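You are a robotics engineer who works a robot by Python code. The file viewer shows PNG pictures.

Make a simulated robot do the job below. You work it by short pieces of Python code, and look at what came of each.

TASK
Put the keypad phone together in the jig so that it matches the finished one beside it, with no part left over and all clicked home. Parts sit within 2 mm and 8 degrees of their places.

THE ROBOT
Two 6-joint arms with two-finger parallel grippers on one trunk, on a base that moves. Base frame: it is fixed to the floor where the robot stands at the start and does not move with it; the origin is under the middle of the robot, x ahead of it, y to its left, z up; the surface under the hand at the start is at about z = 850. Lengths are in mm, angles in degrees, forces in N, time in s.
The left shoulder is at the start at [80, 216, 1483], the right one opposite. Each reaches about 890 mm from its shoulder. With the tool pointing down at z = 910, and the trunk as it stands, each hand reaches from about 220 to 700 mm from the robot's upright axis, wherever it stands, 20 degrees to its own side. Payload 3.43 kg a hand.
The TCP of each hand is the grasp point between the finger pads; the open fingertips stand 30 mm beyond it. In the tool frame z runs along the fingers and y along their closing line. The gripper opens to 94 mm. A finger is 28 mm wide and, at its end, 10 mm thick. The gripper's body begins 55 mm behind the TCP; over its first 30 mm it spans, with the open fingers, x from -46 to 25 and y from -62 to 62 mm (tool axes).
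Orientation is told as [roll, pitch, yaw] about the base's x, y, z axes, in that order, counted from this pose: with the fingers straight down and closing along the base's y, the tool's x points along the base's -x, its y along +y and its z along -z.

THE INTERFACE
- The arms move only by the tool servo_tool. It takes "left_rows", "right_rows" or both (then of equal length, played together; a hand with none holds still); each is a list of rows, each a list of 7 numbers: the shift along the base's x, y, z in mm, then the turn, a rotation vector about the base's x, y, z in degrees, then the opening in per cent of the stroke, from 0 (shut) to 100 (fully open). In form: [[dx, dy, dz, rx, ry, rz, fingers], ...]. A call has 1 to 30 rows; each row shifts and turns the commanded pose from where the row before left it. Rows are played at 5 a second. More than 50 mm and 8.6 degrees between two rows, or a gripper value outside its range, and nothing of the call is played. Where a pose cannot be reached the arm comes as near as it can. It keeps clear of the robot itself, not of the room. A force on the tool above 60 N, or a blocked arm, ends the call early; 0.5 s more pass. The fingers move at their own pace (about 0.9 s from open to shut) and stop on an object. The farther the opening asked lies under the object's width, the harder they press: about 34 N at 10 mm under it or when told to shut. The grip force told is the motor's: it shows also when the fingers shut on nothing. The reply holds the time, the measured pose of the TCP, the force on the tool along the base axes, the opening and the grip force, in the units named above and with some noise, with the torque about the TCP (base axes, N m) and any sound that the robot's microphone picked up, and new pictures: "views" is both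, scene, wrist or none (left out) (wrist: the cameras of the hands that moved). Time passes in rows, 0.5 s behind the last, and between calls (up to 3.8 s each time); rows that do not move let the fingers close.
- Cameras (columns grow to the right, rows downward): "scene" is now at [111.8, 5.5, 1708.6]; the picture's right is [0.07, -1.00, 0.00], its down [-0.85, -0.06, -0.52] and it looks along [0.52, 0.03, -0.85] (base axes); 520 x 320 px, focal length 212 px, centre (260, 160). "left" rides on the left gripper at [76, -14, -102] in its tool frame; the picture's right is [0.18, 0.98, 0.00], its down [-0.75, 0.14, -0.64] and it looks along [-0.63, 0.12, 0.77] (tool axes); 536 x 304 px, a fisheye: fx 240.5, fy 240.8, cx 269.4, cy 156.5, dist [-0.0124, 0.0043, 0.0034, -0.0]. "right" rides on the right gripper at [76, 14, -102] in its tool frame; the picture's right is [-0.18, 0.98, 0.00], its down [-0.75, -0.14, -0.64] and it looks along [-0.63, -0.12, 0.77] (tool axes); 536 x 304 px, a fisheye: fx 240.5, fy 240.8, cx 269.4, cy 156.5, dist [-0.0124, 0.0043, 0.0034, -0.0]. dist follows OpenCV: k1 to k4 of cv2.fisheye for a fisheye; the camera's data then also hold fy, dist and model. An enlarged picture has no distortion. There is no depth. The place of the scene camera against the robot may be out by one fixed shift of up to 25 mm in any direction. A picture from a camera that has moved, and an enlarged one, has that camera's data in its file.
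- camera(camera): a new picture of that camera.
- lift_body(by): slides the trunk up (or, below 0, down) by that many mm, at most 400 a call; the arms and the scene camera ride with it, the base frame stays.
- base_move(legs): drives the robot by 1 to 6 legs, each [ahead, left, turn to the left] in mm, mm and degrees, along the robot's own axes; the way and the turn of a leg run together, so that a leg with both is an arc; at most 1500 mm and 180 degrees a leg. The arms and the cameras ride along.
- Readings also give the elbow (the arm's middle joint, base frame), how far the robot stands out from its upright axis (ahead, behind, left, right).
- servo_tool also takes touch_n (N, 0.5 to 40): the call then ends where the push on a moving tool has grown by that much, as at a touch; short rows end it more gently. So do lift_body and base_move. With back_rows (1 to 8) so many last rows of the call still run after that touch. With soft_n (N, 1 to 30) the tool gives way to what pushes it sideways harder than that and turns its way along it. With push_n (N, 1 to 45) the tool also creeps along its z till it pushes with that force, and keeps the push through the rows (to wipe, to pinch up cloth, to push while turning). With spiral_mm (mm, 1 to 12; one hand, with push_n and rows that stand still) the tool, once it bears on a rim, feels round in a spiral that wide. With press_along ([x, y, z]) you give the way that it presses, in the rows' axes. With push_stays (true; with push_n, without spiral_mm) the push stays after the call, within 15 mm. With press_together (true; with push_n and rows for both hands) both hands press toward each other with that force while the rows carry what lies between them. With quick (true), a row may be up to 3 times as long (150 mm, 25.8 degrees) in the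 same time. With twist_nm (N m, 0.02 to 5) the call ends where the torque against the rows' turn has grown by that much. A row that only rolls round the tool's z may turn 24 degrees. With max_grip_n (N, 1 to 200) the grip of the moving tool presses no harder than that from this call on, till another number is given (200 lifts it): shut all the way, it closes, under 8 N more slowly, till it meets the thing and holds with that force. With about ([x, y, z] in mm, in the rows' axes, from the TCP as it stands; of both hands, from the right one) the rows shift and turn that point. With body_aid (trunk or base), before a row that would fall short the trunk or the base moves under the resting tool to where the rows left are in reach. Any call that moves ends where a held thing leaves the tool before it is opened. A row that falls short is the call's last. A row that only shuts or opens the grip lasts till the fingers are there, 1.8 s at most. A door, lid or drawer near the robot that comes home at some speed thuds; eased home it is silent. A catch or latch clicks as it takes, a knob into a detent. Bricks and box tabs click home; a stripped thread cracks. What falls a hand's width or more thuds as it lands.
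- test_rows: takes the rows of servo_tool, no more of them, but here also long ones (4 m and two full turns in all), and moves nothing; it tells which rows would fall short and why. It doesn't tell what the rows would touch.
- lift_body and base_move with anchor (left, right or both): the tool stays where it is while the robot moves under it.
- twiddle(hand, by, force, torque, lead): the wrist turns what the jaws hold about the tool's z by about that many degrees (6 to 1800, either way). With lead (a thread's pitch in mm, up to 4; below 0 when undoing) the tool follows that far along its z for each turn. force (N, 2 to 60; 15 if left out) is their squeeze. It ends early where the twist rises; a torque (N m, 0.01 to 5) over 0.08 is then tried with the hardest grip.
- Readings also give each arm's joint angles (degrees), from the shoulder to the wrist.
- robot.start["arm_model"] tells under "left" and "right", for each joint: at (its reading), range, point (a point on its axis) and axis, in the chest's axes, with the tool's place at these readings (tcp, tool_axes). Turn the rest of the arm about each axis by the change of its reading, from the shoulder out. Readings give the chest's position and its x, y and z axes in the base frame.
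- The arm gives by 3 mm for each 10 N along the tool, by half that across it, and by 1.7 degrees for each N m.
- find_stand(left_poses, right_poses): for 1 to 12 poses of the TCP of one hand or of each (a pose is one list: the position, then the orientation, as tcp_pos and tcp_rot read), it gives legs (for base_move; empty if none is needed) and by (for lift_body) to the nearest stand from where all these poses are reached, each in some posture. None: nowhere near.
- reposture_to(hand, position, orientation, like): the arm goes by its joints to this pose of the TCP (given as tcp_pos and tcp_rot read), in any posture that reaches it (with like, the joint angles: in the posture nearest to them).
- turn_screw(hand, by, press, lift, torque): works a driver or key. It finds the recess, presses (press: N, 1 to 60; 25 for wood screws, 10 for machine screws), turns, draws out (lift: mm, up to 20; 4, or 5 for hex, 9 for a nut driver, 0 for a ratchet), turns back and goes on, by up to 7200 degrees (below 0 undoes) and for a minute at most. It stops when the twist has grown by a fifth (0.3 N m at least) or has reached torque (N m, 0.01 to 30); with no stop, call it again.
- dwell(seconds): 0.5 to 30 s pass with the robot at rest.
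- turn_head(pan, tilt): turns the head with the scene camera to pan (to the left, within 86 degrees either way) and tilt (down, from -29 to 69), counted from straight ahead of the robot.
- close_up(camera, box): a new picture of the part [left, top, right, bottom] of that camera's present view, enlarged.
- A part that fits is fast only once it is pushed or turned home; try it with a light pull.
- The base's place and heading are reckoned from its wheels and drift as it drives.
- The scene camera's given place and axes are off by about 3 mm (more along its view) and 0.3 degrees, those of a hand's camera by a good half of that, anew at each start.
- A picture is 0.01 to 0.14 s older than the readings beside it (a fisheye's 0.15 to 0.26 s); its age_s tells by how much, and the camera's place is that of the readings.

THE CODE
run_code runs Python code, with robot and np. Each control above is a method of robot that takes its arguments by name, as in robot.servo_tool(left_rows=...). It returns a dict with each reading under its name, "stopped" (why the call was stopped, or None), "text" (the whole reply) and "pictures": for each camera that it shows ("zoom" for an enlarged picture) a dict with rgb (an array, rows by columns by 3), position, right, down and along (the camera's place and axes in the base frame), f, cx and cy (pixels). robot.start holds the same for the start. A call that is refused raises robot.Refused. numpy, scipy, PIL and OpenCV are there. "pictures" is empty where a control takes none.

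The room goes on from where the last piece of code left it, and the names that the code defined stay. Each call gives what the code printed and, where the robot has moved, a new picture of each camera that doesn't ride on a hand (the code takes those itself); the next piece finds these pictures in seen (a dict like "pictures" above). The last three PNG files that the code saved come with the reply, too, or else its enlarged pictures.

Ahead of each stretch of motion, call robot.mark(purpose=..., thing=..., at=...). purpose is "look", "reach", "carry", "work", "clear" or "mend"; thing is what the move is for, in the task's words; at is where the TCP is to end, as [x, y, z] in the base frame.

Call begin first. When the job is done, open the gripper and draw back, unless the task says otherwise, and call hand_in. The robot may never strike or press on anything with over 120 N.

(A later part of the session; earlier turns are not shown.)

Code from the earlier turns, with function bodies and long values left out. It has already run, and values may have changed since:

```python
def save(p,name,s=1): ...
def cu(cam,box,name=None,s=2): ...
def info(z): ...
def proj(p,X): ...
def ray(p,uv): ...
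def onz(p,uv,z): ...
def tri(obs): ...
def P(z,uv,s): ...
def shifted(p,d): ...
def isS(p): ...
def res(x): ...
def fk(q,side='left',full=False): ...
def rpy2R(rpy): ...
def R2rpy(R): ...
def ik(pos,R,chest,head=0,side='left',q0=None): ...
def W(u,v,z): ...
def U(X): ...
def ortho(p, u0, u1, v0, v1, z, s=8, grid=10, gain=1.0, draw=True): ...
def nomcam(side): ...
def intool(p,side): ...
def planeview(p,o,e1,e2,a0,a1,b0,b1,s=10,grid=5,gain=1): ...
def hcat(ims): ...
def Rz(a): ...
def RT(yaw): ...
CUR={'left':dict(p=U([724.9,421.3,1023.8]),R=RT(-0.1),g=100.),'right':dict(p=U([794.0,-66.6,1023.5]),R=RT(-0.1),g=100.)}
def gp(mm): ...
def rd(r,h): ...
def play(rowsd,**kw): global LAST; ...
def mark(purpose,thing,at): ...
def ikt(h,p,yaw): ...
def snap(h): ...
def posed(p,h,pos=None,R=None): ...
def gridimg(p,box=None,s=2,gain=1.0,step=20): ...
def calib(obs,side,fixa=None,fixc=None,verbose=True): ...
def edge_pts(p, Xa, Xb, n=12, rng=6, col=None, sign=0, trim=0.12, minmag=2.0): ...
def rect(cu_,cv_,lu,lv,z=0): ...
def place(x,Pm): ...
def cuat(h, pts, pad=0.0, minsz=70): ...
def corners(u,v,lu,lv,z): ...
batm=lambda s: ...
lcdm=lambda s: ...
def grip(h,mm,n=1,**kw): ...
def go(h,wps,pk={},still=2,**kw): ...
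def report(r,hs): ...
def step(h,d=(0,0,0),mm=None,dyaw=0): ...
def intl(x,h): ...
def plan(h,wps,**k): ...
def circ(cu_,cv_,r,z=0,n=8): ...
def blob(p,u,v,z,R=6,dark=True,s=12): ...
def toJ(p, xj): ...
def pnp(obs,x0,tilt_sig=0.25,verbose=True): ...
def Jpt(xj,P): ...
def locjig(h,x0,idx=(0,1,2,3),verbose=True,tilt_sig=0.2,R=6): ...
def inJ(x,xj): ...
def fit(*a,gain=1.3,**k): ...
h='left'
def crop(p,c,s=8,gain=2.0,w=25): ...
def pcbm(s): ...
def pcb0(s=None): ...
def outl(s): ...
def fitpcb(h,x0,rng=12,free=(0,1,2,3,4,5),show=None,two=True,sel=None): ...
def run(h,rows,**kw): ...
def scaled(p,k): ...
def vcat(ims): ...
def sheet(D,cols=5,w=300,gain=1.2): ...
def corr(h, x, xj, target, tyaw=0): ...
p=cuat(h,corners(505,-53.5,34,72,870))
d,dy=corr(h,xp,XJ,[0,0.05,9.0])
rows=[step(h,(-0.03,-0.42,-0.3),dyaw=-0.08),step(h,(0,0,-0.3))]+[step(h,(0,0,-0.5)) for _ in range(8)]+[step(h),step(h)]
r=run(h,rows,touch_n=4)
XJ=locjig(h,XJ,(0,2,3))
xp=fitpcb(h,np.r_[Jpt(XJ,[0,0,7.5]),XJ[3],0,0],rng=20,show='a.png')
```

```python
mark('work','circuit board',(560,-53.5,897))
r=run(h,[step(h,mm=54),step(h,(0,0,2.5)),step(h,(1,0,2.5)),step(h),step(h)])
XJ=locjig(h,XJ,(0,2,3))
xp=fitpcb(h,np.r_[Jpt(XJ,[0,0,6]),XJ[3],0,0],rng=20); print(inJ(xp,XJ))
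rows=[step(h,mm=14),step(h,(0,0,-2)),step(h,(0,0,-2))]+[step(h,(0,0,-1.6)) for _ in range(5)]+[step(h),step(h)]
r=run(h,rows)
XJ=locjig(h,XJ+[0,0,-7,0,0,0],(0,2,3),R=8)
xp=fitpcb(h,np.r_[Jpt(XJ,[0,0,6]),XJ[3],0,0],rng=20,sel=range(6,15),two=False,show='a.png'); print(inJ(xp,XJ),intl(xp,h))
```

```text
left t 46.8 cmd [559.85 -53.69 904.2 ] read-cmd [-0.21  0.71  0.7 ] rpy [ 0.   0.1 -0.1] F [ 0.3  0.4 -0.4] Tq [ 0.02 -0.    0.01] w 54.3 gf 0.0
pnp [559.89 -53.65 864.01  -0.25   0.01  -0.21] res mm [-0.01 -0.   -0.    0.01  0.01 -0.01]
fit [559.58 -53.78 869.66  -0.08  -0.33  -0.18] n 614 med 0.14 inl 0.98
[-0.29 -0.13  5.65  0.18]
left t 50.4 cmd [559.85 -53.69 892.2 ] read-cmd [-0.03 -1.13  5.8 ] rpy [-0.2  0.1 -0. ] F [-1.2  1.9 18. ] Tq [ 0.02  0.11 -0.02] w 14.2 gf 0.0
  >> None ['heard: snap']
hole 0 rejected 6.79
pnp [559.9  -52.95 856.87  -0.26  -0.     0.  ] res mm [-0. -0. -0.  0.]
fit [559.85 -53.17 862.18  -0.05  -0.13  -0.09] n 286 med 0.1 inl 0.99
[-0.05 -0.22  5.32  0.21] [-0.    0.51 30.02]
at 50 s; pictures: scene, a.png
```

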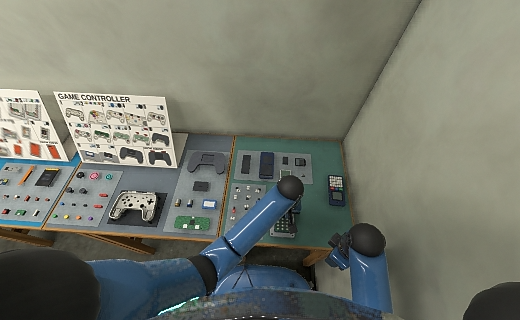

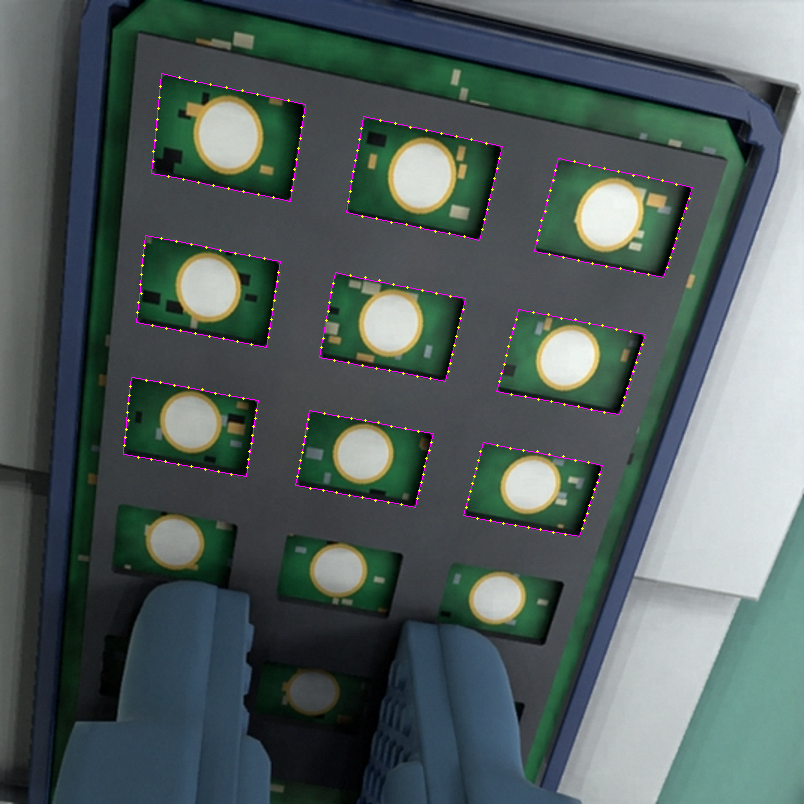

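```python
mark('reach','display',(735,-65,895))
r=go(h,[((560,-53.7,910),None,None,15),((600,-56,922),0,54),((720,-64,922),None,None,35),((735,-65,907),None,None,12)],still=3)
def lcdm(s): return rect(0,0,s[0],s[1])+rect(0,0,s[2],s[3])
D1=cuat(h,corners(735,-65,48,52,865))
ortho(D1,708,762,-93,-38,864.5,s=14,grid=5).save('a.png')
Sp=cuat(h,[(731,-141,864)],minsz=40); save(Sp,'b.png')
```

```text
left t 53.1 cmd [735. -65. 907.] read-cmd [ 2.44 -1.46  1.2 ] rpy [ 0.1  0.1 -0.1] F [-1.  -0.1  0.6] Tq [ 0.01 -0.01 -0.02] w 53.7 gf 0.0
at 53 s; pictures: scene, a.png, b.png
```

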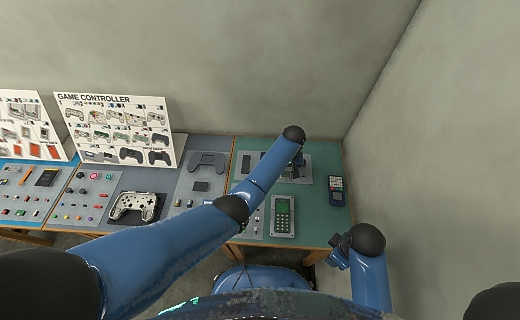

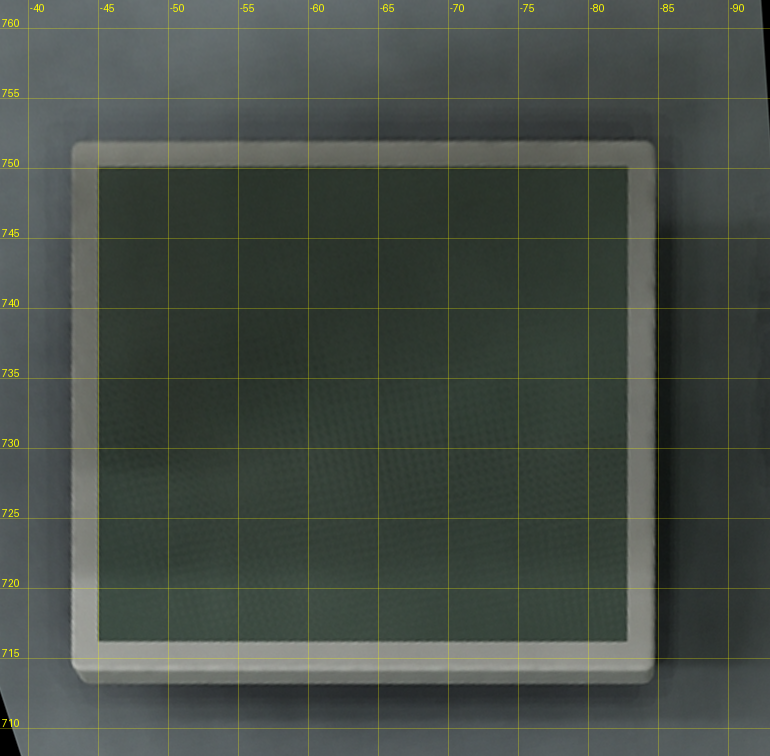

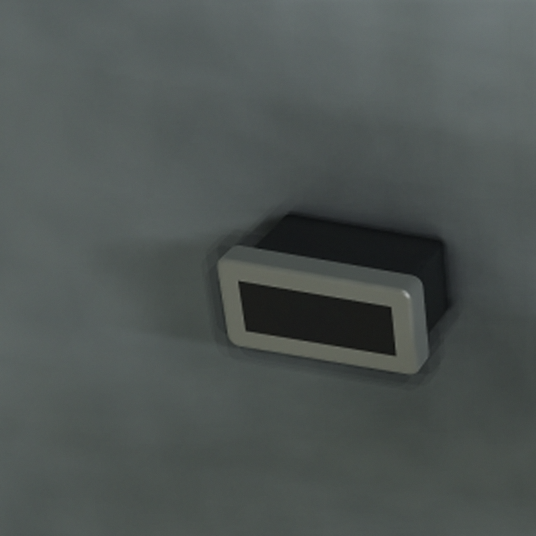

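```python
lcd0=lambda s: rect(0,0,34,38)
def fitlcd(h,x0,rng=14,free=(0,1,2,3),show=None):
    p=cuat(h,corners(x0[0],x0[1],46,50,x0[2]))
    return fit([p],lcd0,x0[:6],free=free,signs=[1]*4,col=(0.6,0.5,0.6),rngs=(rng,4,2.5),n=30,minmag=1,show=show)
xl=fit([D1],lambda s: rect(0,0,s[0],s[1]),[733.1,-63.9,864.5,0,0,0,34,38],free=(0,1,2,3,6),signs=[1]*4,col=(0.6,0.5,0.6),rngs=(10,4,2.5),n=30,minmag=1)
xl=fitlcd(h,xl)
r=go(h,[((xl[0],xl[1],xl[2]+33),xl[3],None,6),((xl[0],xl[1],xl[2]+28.5),None,None,2.5)],still=3)
xl=fitlcd(h,xl); print(intl(xl,h))
```

```text
fit [733.5  -63.85 863.81  -0.02   0.     0.    34.1   38.  ] n 120 med 0.04 inl 1.0
fit [733.37 -63.86 864.07  -0.02   0.     0.  ] n 120 med 0.22 inl 1.0
left t 55.0 cmd [733.37 -63.86 892.57] read-cmd [0.59 0.25 0.73] rpy [ 0.1  0.1 -0.1] F [-0.9  1.   0.6] Tq [ 0.03  0.01 -0.01] w 53.7 gf 0.1
fit [733.15 -64.58 865.03  -0.03   0.     0.  ] n 111 med 0.1 inl 0.93
[ 0.22 -0.72 27.54]
at 55 s; pictures: scene, 193_zoom.png, 195_zoom.png
```

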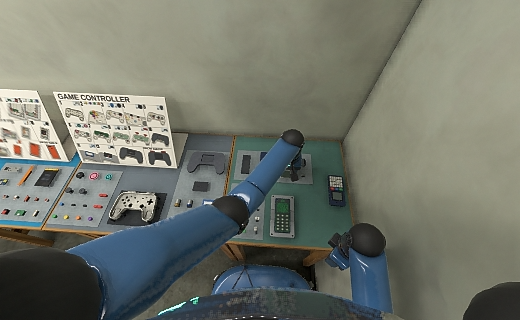

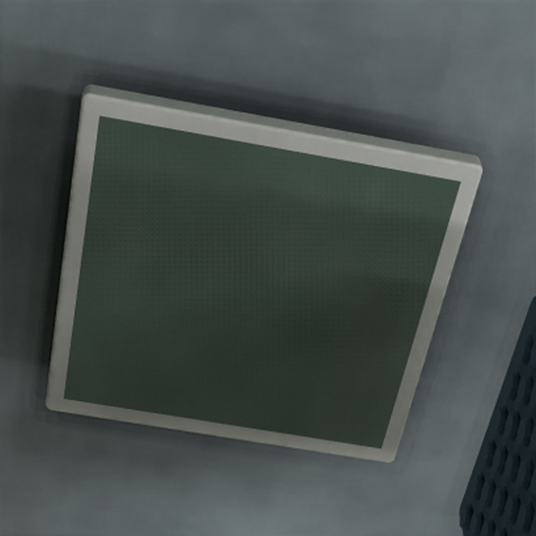

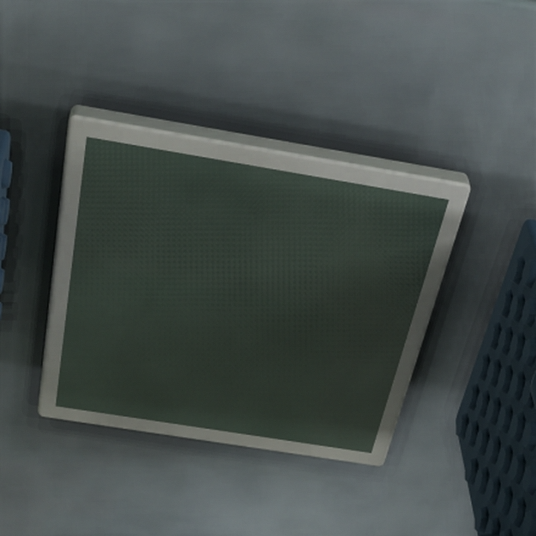

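```python
r=run(h,[step(h,(0,-0.5,0.9)),step(h),step(h,mm=0),step(h)],max_grip_n=18)
xl=fitlcd(h,xl,free=(0,1,2,3,4,5)); print(intl(xl,h))
```

```text
left t 56.7 cmd [733.37 -64.36 893.47] read-cmd [ 0.42  0.17 -0.67] rpy [ 0.1  0.1 -0.1] F [ 0.  -0.6  0.6] Tq [-0.   -0.01  0.01] w 41.2 gf 15.6
fit [735.06 -64.34 864.37   0.17  -0.15  -0.25] n 120 med 0.02 inl 1.0
[-1.68  0.02 29.1 ]
at 57 s; pictures: scene, 198_zoom.png
```

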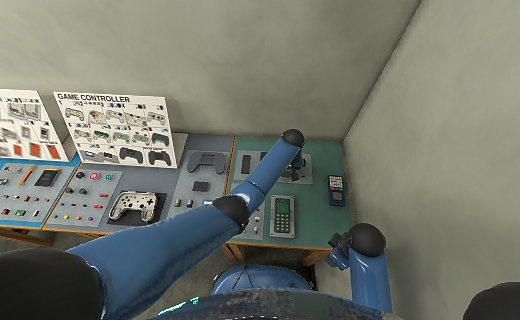

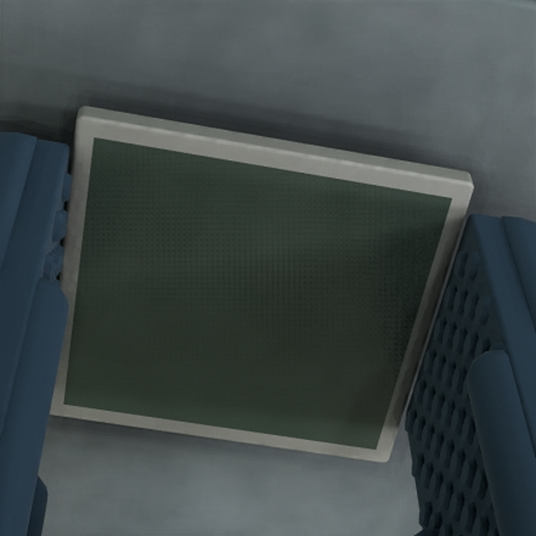

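```python
HIST=[]   # (hand, commanded poses of all rows)
_play=play
TR={'left':[], 'right':[]}
def play(rowsd,**kw):
    r=_play(rowsd,**kw)
    for h_,v in rowsd.items(): HIST.append(dict(h=h_,rows=np.array(v),stopped=r['stopped'],q=r[h_+'_joint angles'],pos=r[h_+'_tcp_pos'],rot=r[h_+'_tcp_rot'],t=r['t']))
    return r
mark('carry','display',(585,-53.6,900))
c=CUR[h]['p']
r=go(h,[((c[0],c[1],908),None,None,8),((715,-63,918),None,None,25),((598,-54.5,918),-0.2,None,35),((585.2,-53.6,905.5),None,None,8)],still=3)
def fitkeys(h,x0,sel=range(15),rng=14,free=(0,1,2,3,4,5),show=None,verbose=True):
    segs=[s for i,s in enumerate(pcb0()) if i//4 in sel]
    E=np.array([Jpt(np.array(x0[:6]),a) for a,b in segs]); pics=[cuat(h,E,pad=5)]
    m=lambda s: segs
    x=fit(pics,m,x0[:6],free=(0,1,3),signs=[1]*len(segs),col=(1,0,0),rngs=(rng,6),n=5,minmag=1,verbose=False)
    return fit(pics,m,x,free=free,signs=[1]*len(segs),col=(1,0,0),rngs=(6,3,2.5),n=8,minmag=1,show=show,gain=1.6,verbose=verbose)
XP=fitkeys(h,[559.85,-53.6,869.4,-0.1,0,0],sel=range(0,12),show='a.png')
xl=fitlcd(h,[586.9,-53.6,876.4,0,0,0],free=(0,1,2,3,4,5),show='b.png'); print(intl(xl,h),inJ(xl,XP))
```

```text
left t 59.6 cmd [585.2 -53.6 905.5] read-cmd [ 0.86  1.56 -1.1 ] rpy [ 0.   0.1 -0.1] F [ 0.7  1.1 -1.1] Tq [ 0.02 -0.02  0.01] w 40.8 gf 15.1
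fit [559.8  -54.72 869.94  -0.09  -0.15  -0.2 ] n 383 med 0.09 inl 0.99
fit [586.83 -53.58 876.58  -0.02  -0.2   -0.26] n 120 med 0.03 inl 1.0
[-1.63  0.02 28.92] [27.05  1.16  6.55  0.06]
at 60 s; pictures: scene, a.png, b.png
```

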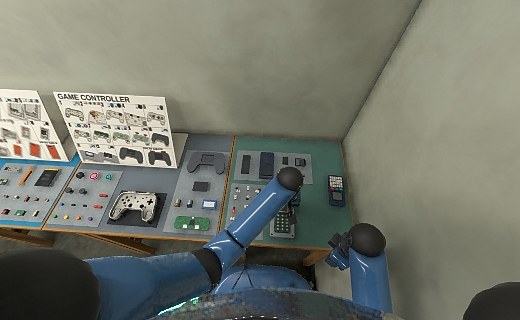

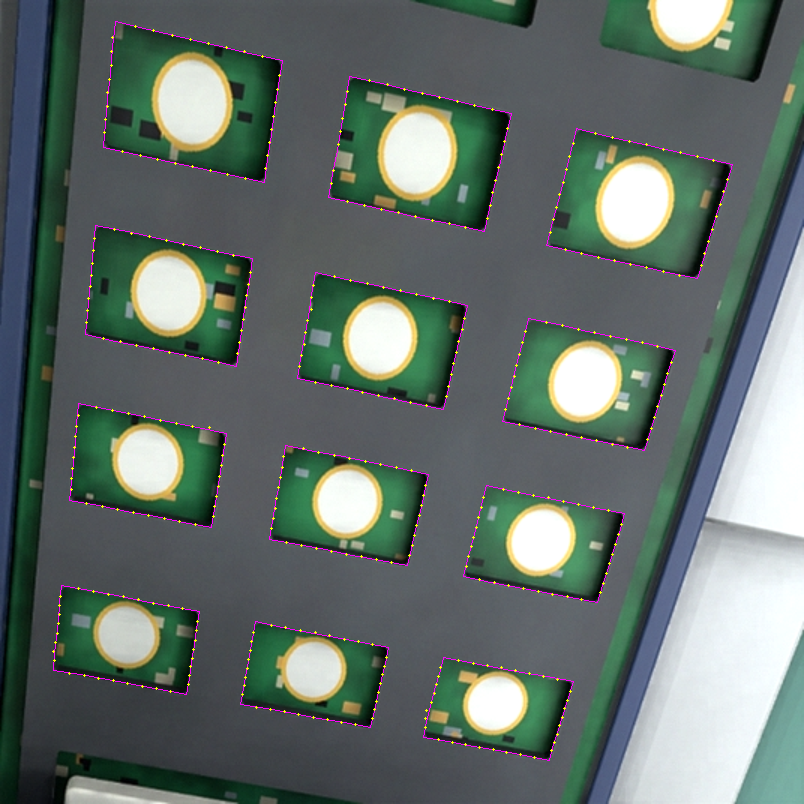

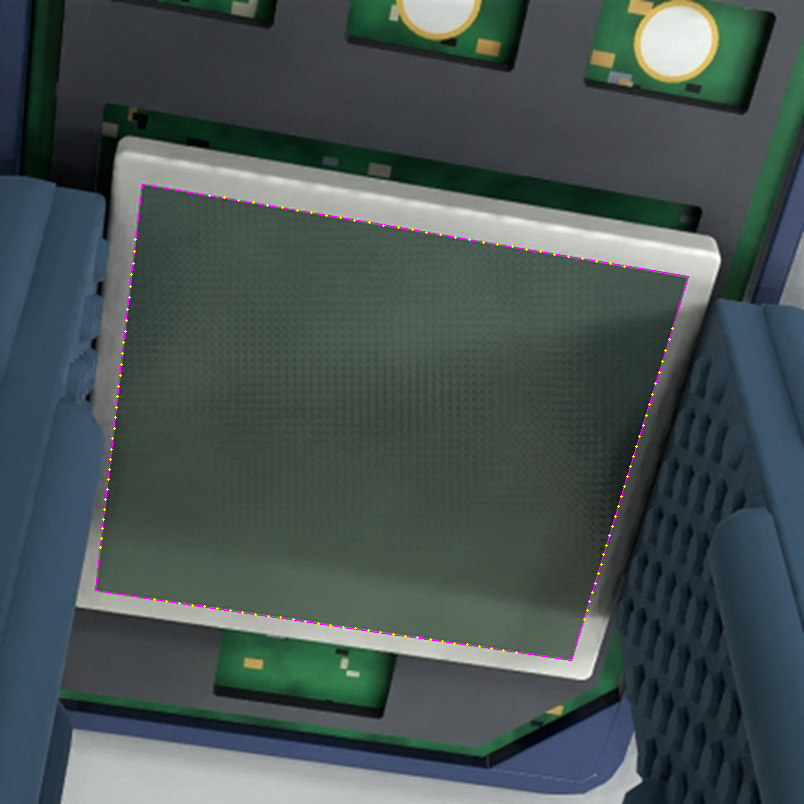

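```python
DATA=[]
def note(h,x,tag): DATA.append(dict(i=len(HIST),h=h,p=CUR[h]['p'].copy(),R=CUR[h]['R'].copy(),x=np.array(x[:6]),tag=tag))
note(h,XP,'pcb')
d,dy=corr(h,xl,XP,[27,0,3.9]); print(d,dy)
r=run(h,[step(h,d*[0.6,0.6,0.5]),step(h,d*[0.4,0.4,0.3]),step(h,d*[0,0,0.2]),step(h),step(h)])
XP=fitkeys(h,XP,sel=range(0,12)); note(h,XP,'pcb')
xl=fitlcd(h,np.r_[CUR[h]['p']+[1.63,0,-28.9],0,0,0],free=(0,1,2,3,4,5)); print(intl(xl,h),inJ(xl,XP),r['left_joint angles'])
```

```text
[-0.04 -1.16 -2.65] -0.06321658676009179
left t 60.7 cmd [585.16 -54.76 902.85] read-cmd [ 0.16  0.8  -0.55] rpy [ 0.   0.1 -0.1] F [-0.1  0.4  0.1] Tq [ 0.01  0.01 -0.01] w 40.8 gf 16.2
fit [560.31 -54.18 869.76  -0.09  -0.2   -0.2 ] n 382 med 0.11 inl 0.99
fit [586.79 -54.75 873.93  -0.02  -0.19  -0.26] n 120 med 0.03 inl 1.0
[-1.63  0.02 28.92] [26.49 -0.54  4.08  0.07] [-41.1, 8.4, 0.0, 93.2, 0.1, -101.6, 41.1]
at 61 s; pictures: scene, 205_zoom.png, 206_zoom.png
```

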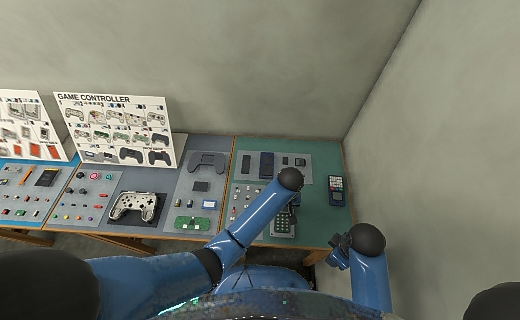

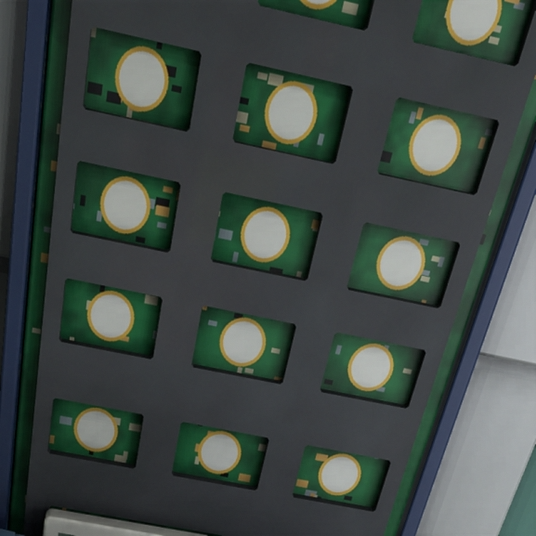

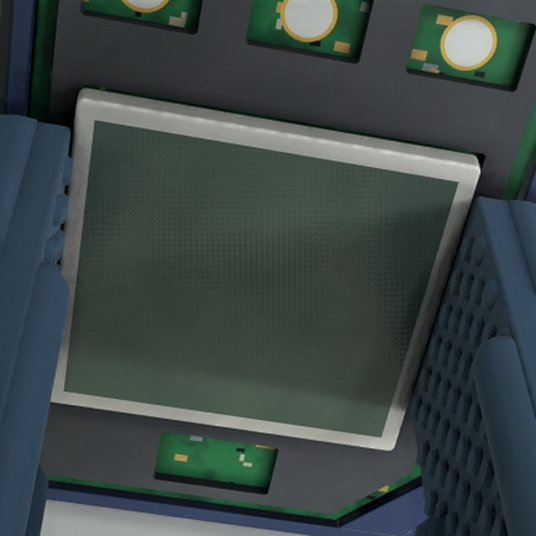

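```python
r=run(h,[step(h,(0.3,0.32,-0.3)),step(h,(0,0,-0.3)),step(h),step(h)])
XP=fitkeys(h,XP,sel=range(0,12)); note(h,XP,'pcb')
xl=fitlcd(h,np.r_[CUR[h]['p']+[1.63,0,-28.9],0,0,0],free=(0,1,2,3,4,5)); print(intl(xl,h),inJ(xl,XP),r['left_joint angles'])
```

```text
left t 61.6 cmd [585.46 -54.44 902.25] read-cmd [ 1.24  1.02 -0.75] rpy [ 0.   0.1 -0.1] F [0.8 0.4 0. ] Tq [ 0.02 -0.    0.  ] w 40.8 gf 15.8
fit [559.88 -53.73 869.99  -0.09  -0.17  -0.24] n 382 med 0.09 inl 0.99
fit [587.08 -54.43 873.33  -0.02  -0.19  -0.26] n 120 med 0.03 inl 1.0
[-1.63  0.02 28.92] [27.22 -0.66  3.22  0.07] [-41.1, 8.4, 0.0, 93.0, 0.1, -101.4, 41.1]
at 62 s; pictures: scene, 209_zoom.png, 210_zoom.png
```

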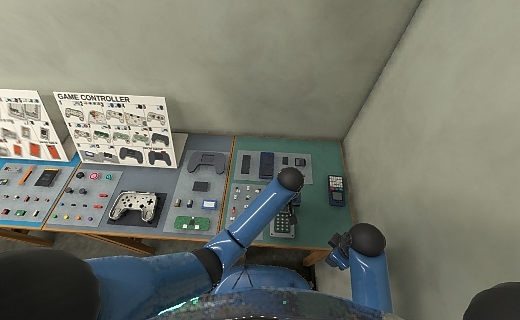

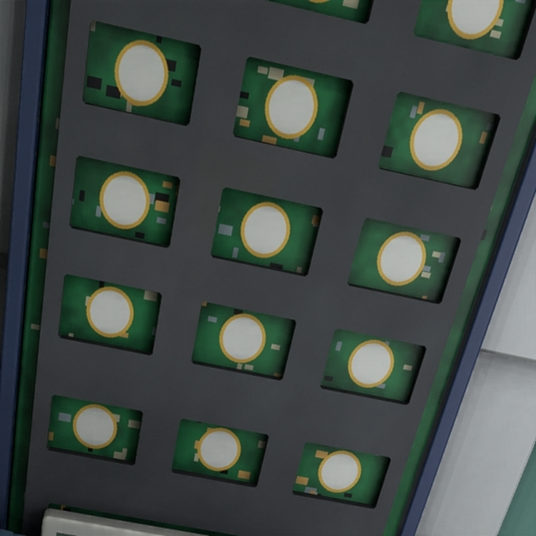

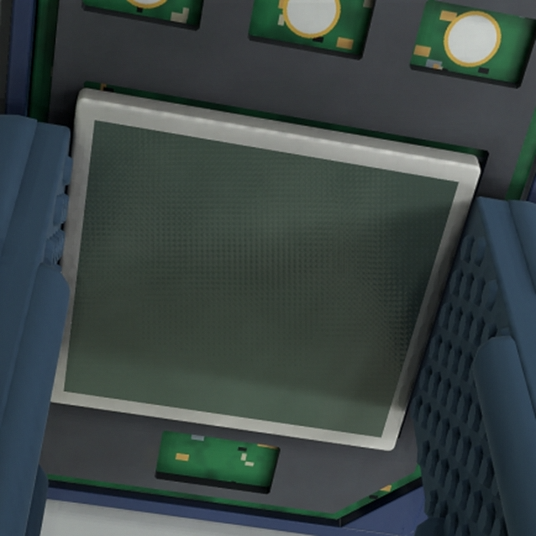

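```python
rows=[step(h,(-0.2,0.6,0)),step(h,(0,0,-0.2))]+[step(h,(0,0,-0.4)) for _ in range(6)]+[step(h),step(h)]
r=run(h,rows,touch_n=2.5)
XP=fitkeys(h,XP,sel=range(0,12),rng=20); note(h,XP,'pcb')
xl=fitlcd(h,np.r_[CUR[h]['p']+[1.63,0,-28.9],0,0,0],free=(0,1,2,3,4,5),show='a.png'); print(intl(xl,h),inJ(xl,XP),r['left_joint angles'])
```

```text
left t 63.8 cmd [585.26 -53.84 899.65] read-cmd [-0.02 -0.81 -0.25] rpy [ 0.1  0.1 -0.2] F [-0.7  0.8  0. ] Tq [ 0.06  0.01 -0.02] w 40.8 gf 15.7
  >> None ['heard: snap']
fit [559.92 -53.74 869.57  -0.19  -0.27  -0.26] n 382 med 0.1 inl 0.99
fit [586.89 -53.82 871.3   -0.08  -0.34  -0.26] n 120 med 0.03 inl 1.0
[-1.63  0.03 28.35] [26.97  0.    1.61  0.11] [-41.1, 8.4, 0.0, 92.7, 0.1, -101.1, 41.0]
at 64 s; pictures: scene, a.png
```

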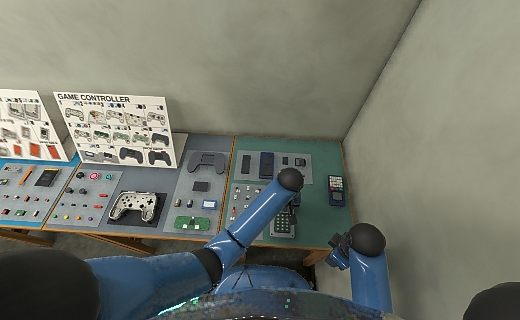

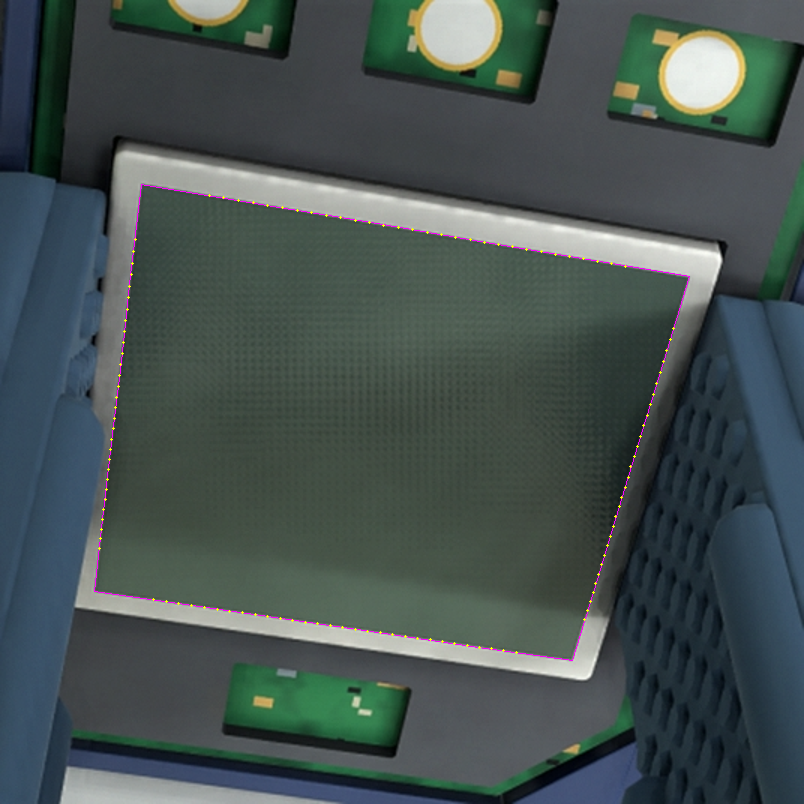

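```python
print(ikt('left',(738,-141,892),0))
mark('clear','display',(585,-54,910))
r=run(h,[step(h,mm=48)])
mark('reach','earpiece',(737,-139,893))
r=go(h,[((585.3,-53.8,908),None,None,8),((610,-66,920),0,24,25),((725,-133,918),None,None,35),((736.5,-139,906),None,None,10)],still=3)
Sp=cuat(h,[(730,-139,864)],minsz=45); ortho(Sp,718,742,-154,-124,864,s=30,grid=2).save('a.png')
```

```text
(array([-37.68,  44.06,   0.  ,  33.96,   0.02, -78.04,  37.78]), np.float64(2.88213850973974e-13))
left t 65.1 cmd [585.26 -53.84 899.65] read-cmd [ 0.27 -0.85 -0.65] rpy [ 0.1  0.1 -0.3] F [0.3 1.3 1.6] Tq [ 0.03 -0.03 -0.03] w 48.9 gf 1.4
left t 67.8 cmd [ 736.5 -139.   906. ] read-cmd [ 0.79 -0.7  -1.1 ] rpy [-0.1  0.1 -0.2] F [ 0.8 -0.1  0.2] Tq [ 0.01 -0.01 -0.02] w 24.0 gf 0.0
at 68 s; pictures: scene, a.png
```

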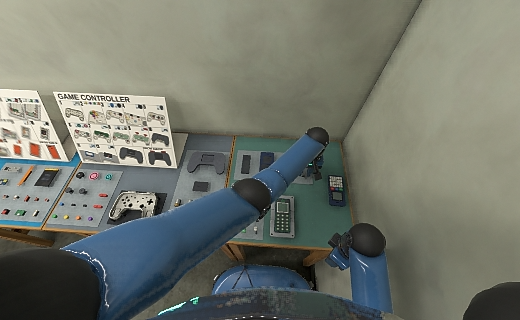

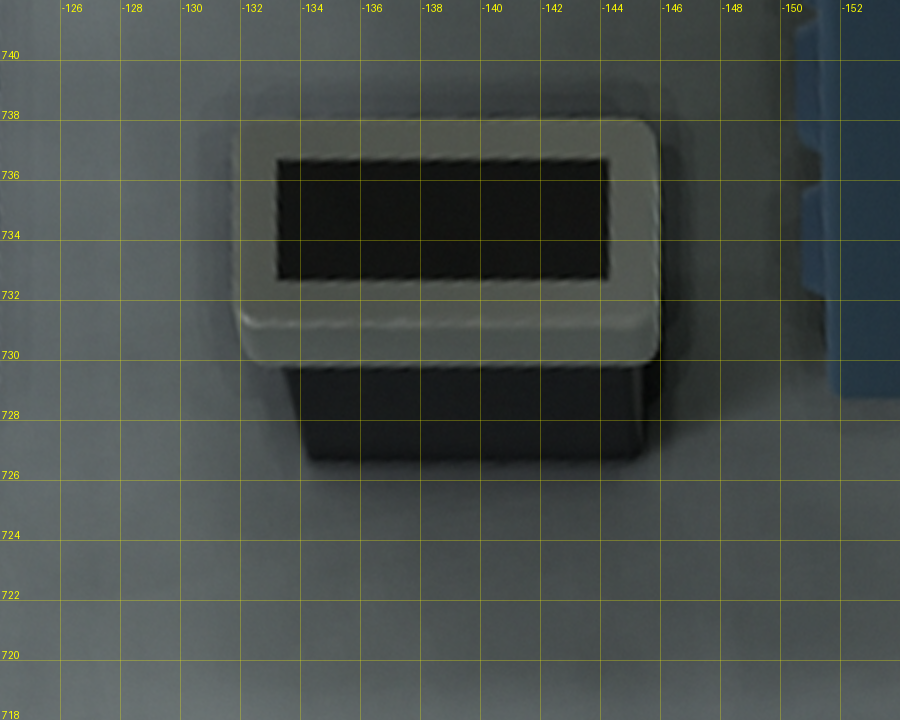

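```python
spk0=lambda s: rect(0,0,4,11)
def fitspk(h,x0,rng=14,free=(0,1,2,3),show=None):
    p=cuat(h,[x0[:3]],minsz=50)
    return fit([p],spk0,x0[:6],free=free,signs=[1]*4,rngs=(rng,4,2.5),n=20,minmag=1,show=show)
xs=fit([Sp],lambda s: rect(0,0,s[0],s[1]),[734.6,-138.8,864.5,0,0,0,4,11],free=(0,1,3,6,7),signs=[1]*4,rngs=(10,4,2.5),n=20,minmag=1)
xs=fitspk(h,xs)
r=go(h,[((xs[0]+7,xs[1],xs[2]+34),0,None,5),((xs[0]+7,xs[1],xs[2]+29.2),None,None,2.2)],still=3)
xs=fitspk(h,xs,rng=20,show='a.png'); print(intl(xs,h))
```

```text
fit [ 734.4  -138.82  864.5     0.16    0.      0.      4.01   11.03] n 80 med 0.06 inl 1.0
fit [ 734.17 -138.86  864.94    0.14    0.      0.  ] n 80 med 0.06 inl 1.0
left t 69.7 cmd [ 741.17 -138.86  894.14] read-cmd [ 0.81 -0.42 -0.94] rpy [-0.1  0.1 -0.2] F [-0.6 -0.2  0.1] Tq [-0.02  0.02  0.  ] w 24.0 gf 0.2
fit [ 733.91 -137.94  864.59    0.15    0.      0.  ] n 80 med 0.07 inl 1.0
[ 7.26  0.92 29.54]
at 70 s; pictures: scene, a.png
```

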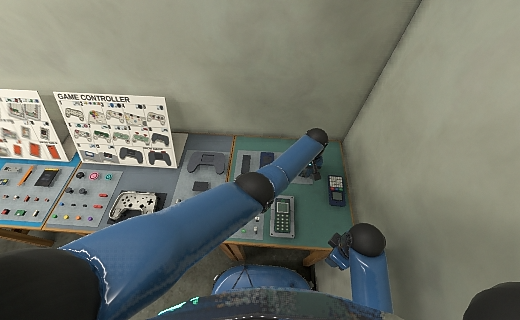

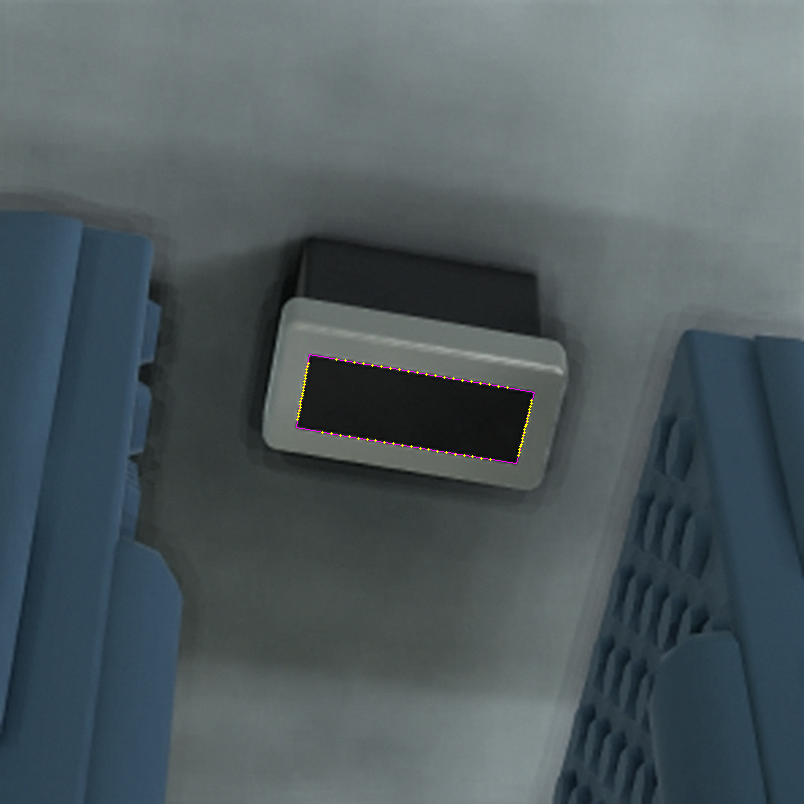

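```python
r=run(h,[step(h,(0,0.7,-0.6)),step(h,(0,0.1,-0.4)),step(h),step(h)])
xs=fitspk(h,xs,rng=20); t=intl(xs,h); print(t)
if 28.1<t[2]<29.1:
    r=run(h,[step(h,mm=0),step(h)],max_grip_n=12)
    xs=fitspk(h,xs,rng=20,show='a.png'); print(intl(xs,h))
```

```text
left t 70.6 cmd [ 741.17 -138.06  893.14] read-cmd [ 1.02 -1.14 -0.04] rpy [ 0.   0.1 -0.2] F [0.2 1.3 0.1] Tq [ 0.    0.02 -0.01] w 24.0 gf 0.0
fit [ 734.05 -138.43  863.91    0.13    0.      0.  ] n 80 med 0.08 inl 1.0
[ 7.11 -0.37 29.23]
at 71 s; pictures: scene, 225_zoom.png
```

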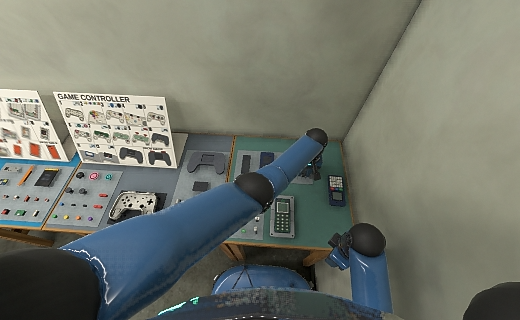

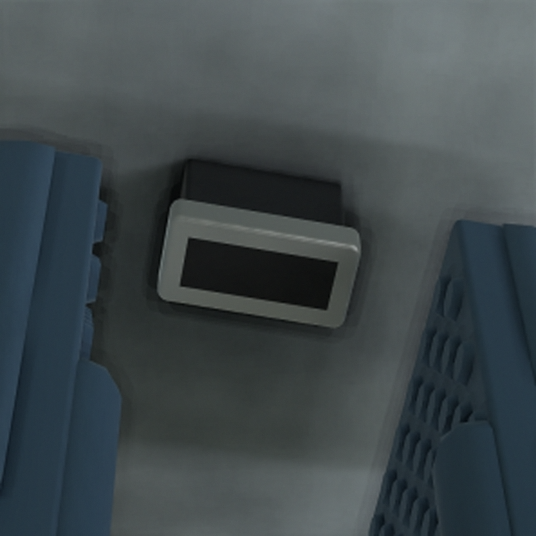

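```python
r=run(h,[step(h,(0,0,-0.7)),step(h),step(h,mm=0),step(h)],max_grip_n=12)
xs=fitspk(h,xs,rng=20,show='a.png'); print(intl(xs,h))
```

```text
left t 72.5 cmd [ 741.17 -138.06  892.44] read-cmd [ 1.08 -0.65  0.46] rpy [ 0.   0.1 -0.2] F [0.7 0.2 0.7] Tq [-0.05 -0.   -0.02] w 13.2 gf 9.7
fit [ 734.37 -138.04  864.3     0.26    0.      0.  ] n 80 med 0.08 inl 1.0
[ 6.8   0.02 28.13]
at 73 s; pictures: scene, a.png
```

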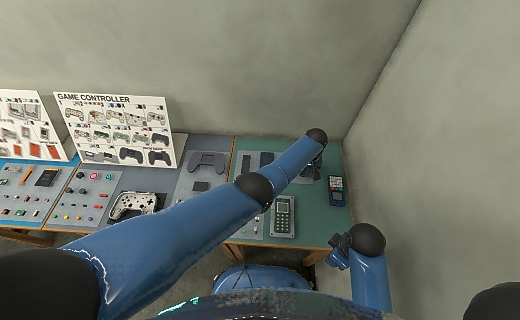

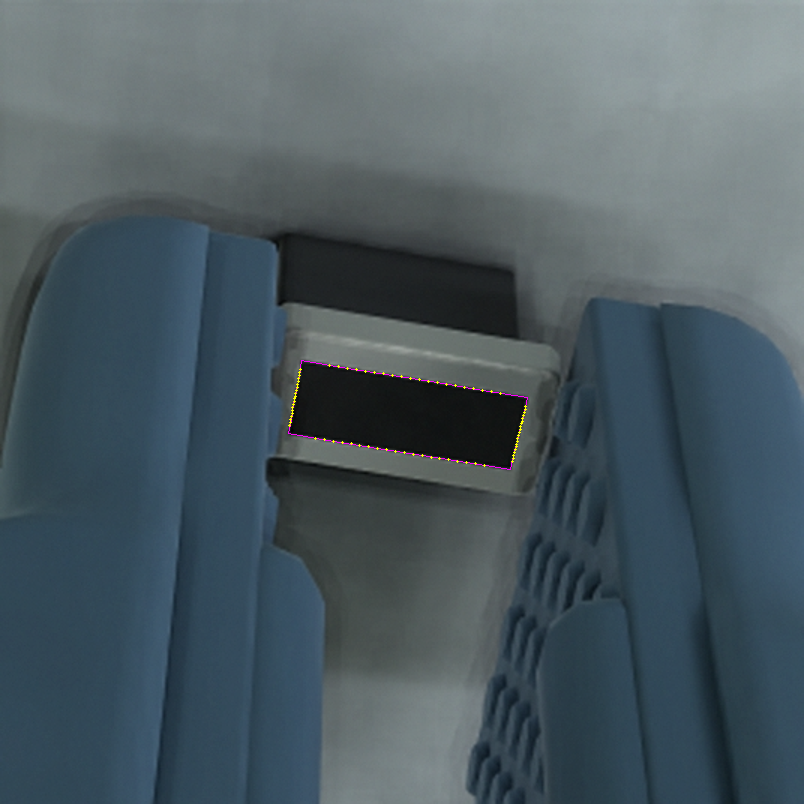

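```python
mark('carry','earpiece',(620.7,-53.8,899))
c=CUR[h]['p']
r=go(h,[((c[0],c[1],906),None,None,8),((725,-128,916),None,None,25),((630,-60,915),-0.3,None,35),((620.7,-53.9,903.5),None,None,6)],still=3)
def fitgen(h,segs,cols,x0,groups,rng=14,free=(0,1,2,3,4,5),show=None,verbose=True,n=12):
    pics=[cuat(h,np.array([Jpt(np.array(x0[:6]),a) for i in g for a in segs[i]]),pad=6) for g in groups]
    m=lambda s: segs
    x=fit(pics,m,x0[:6],free=(0,1,3),signs=[1]*len(segs),col=(1,0,0),rngs=(rng,6),n=n,minmag=1,verbose=False)
    return fit(pics,m,x,free=free,signs=[1]*len(segs),col=(1,0,0),rngs=(6,3,2.5),n=n,minmag=1,show=show,gain=1.6,verbose=verbose)
SEG_TOP=pcb0()[:12]+rect(26.97,0,34,38,1.61)
XP=fitgen(h,SEG_TOP,None,XP,[range(16)],show='a.png'); note(h,XP,'pcb')
xs=fitspk(h,np.r_[CUR[h]['p']+[-6.8,0,-28.13],0,0,0],rng=12,show='b.png'); print(intl(xs,h),inJ(xs,XP))
```

```text
left t 75.4 cmd [620.7 -53.9 903.5] read-cmd [-0.86 -1.24 -0.4 ] rpy [ 0.   0.1 -0.2] F [-0.4  0.5 -0.2] Tq [ 0.01 -0.    0.  ] w 13.2 gf 10.2
fit [560.67 -53.28 870.33  -0.18  -0.3   -0.24] n 189 med 0.09 inl 0.99
fit [613.95 -53.84 875.34  -0.05   0.     0.  ] n 80 med 0.07 inl 1.0
[ 6.75  0.02 28.16] [53.3  -0.42  4.79  0.13]
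at 75 s; pictures: scene, a.png, b.png
```

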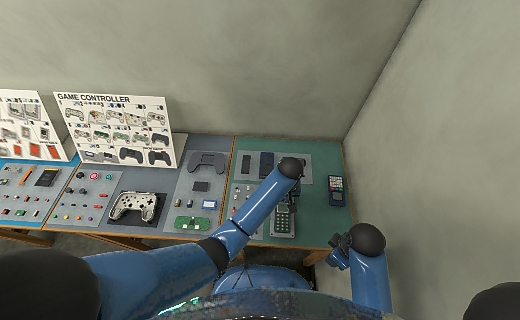

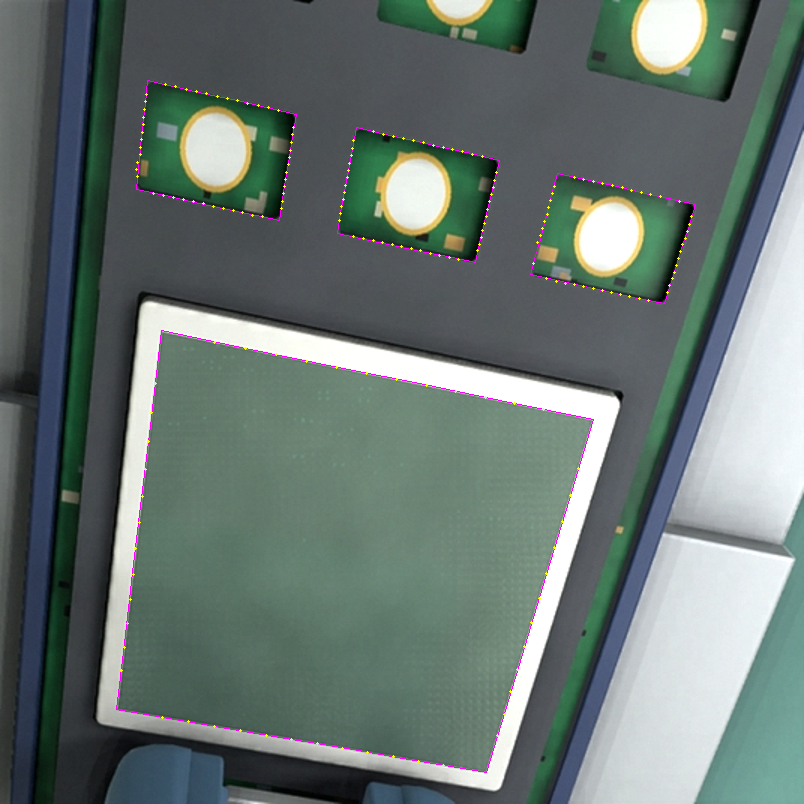

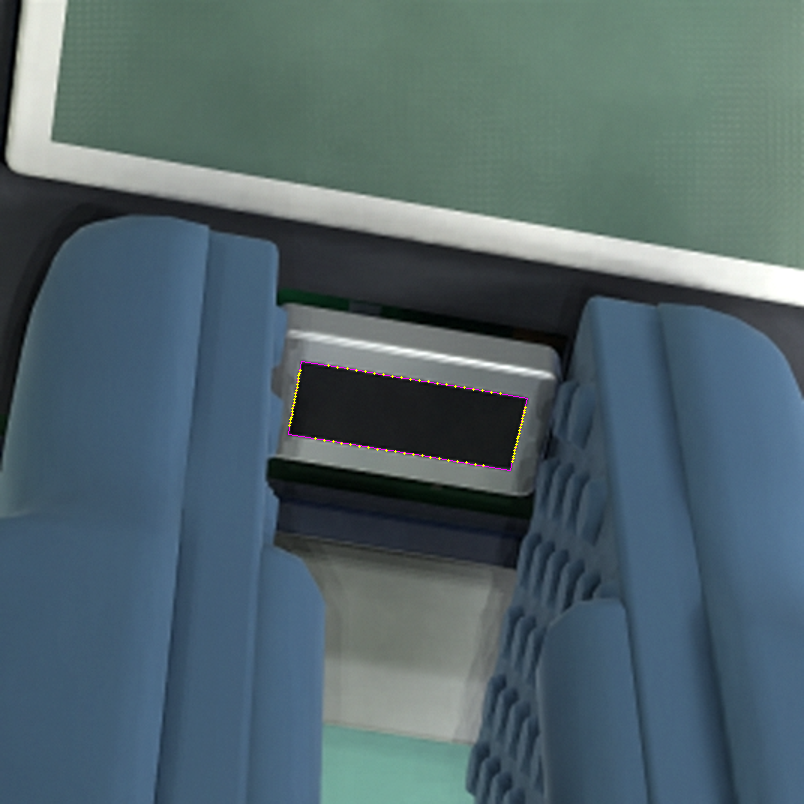

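```python
def meas_s(show=None):
    global XP,xs
    XP=fitgen(h,SEG_TOP,None,XP,[range(16)],verbose=False,rng=18); note(h,XP,'pcb')
    xs=fitspk(h,np.r_[CUR[h]['p']+[-6.8,0,-28.13],0,0,0],rng=12,show=show); e=inJ(xs,XP); print(intl(xs,h),e); return e
r=run(h,[step(h,(0.55,0.35,-0.6)),step(h,(0.1,0.05,-0.4)),step(h),step(h)])
e=meas_s()
lat=np.array([54-e[0],-e[1],0]); 
if np.abs(lat).max()<0.75:
    rows=[step(h,lat*0.8+[0,0,-0.2])]+[step(h,(0,0,-0.4)) for _ in range(int((e[2]-1.3)/0.4)+1)]+[step(h),step(h)]
    r=run(h,rows,touch_n=3); e=meas_s('a.png')
```

```text
left t 76.3 cmd [621.35 -53.5  902.5 ] read-cmd [-0.19 -0.69 -0.9 ] rpy [ 0.   0.1 -0.2] F [ 0.1 -1.2 -0.2] Tq [ 0.01 -0.    0.02] w 13.2 gf 10.0
fit [614.6  -53.45 874.34  -0.05   0.     0.  ] n 80 med 0.07 inl 1.0
[ 6.75  0.02 28.16] [54.43 -0.29  4.56  0.14]
left t 79.1 cmd [621.01 -53.27 898.7 ] read-cmd [ 0.77 -0.09 -0.1 ] rpy [ 0.   0.  -0.3] F [-0.5 -0.7  1.7] Tq [-0.01  0.01 -0.02] w 13.2 gf 10.4
  >> stopped in row 11 (left hand): the force on the tool changed by as much as was asked; the commanded pose now lies on the row's line, as far along as the tool got ["stopped in row 11 (left hand): the force on the tool changed by as much as was asked; the commanded pose now lies on the row's line, as far along as the tool got"]
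fit [615.02 -53.31 870.45  -0.05   0.     0.  ] n 80 med 0.06 inl 1.0
[ 6.76  0.02 28.15] [54.5   0.44  1.85  0.13]
at 79 s; pictures: scene, a.png
```

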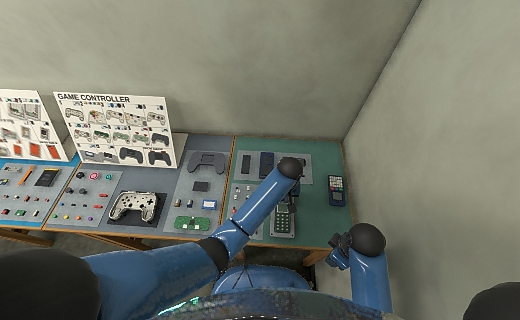

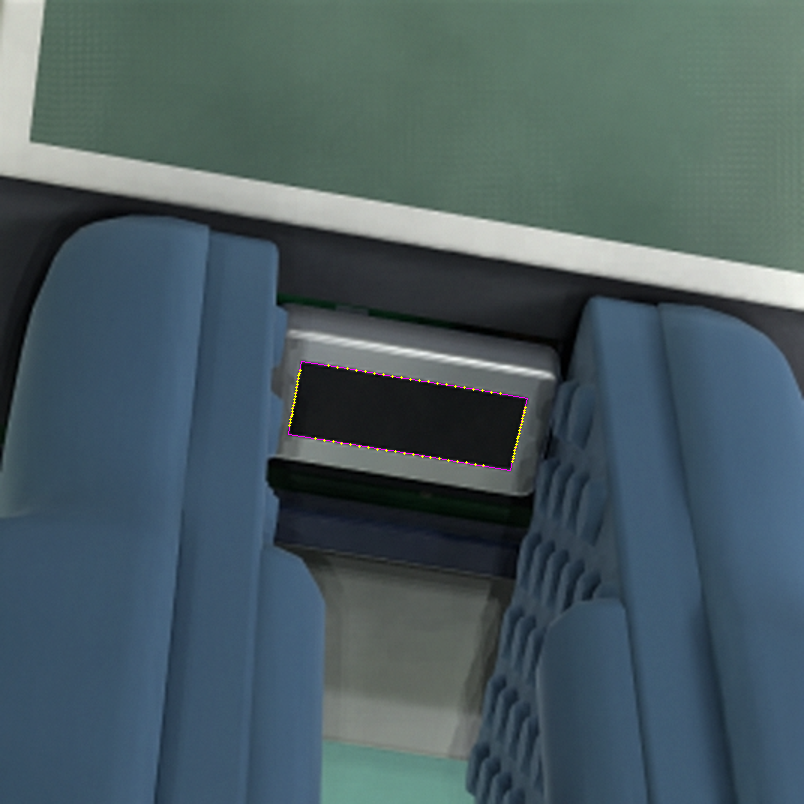

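```python
mark('work','earpiece',(621,-53.5,899))
r=run(h,[step(h,(-0.2,-0.2,0.1),mm=18),step(h,mm=18),step(h,(0,0,2.5)),step(h,(0,0,2)),step(h),step(h)])
XP=fitgen(h,SEG_TOP,None,XP,[range(16)],verbose=False,rng=18)
xs=fitspk(h,np.r_[Jpt(XP,[54.3,0.2,1.5]),0,0,0],rng=14,show='a.png'); print(inJ(xs,XP))
def tipJ(h,xj): return inJ(np.r_[CUR[h]['p']+CUR[h]['R']@[0,0,30],0],xj)[:3]
t=tipJ(h,XP); print('tip',t)
n=int(np.ceil((t[2]-1.5+3.5)/1.2)); dz=(t[2]-1.5+3.5)/n
r=run(h,[step(h,(61.3-t[0],-t[1],0),mm=0)]+[step(h,(0,0,-dz)) for _ in range(n)]+[step(h),step(h)])
```

```text
left t 80.7 cmd [621.57 -53.56 903.2 ] read-cmd [-1.38  0.5   0.2 ] rpy [ 0.   0.  -0.3] F [ 0.6 -0.6 -0.8] Tq [-0.01  0.01  0.02] w 18.2 gf 0.0
fit [615.05 -54.88 870.19   0.13   0.     0.  ] n 80 med 0.08 inl 1.0
[54.22  0.15  1.16  0.38]
tip [60.75  1.48  4.15]
left t 82.6 cmd [622.12 -55.04 897.05] read-cmd [ 0.62 -1.06  3.55] rpy [ 0.   0.1 -0.3] F [ 0.7 -0.1  2.6] Tq [ 0.05 -0.01  0.03] w 0.0 gf 26.4
  >> None ['heard: snap']
at 83 s; pictures: scene, a.png
```

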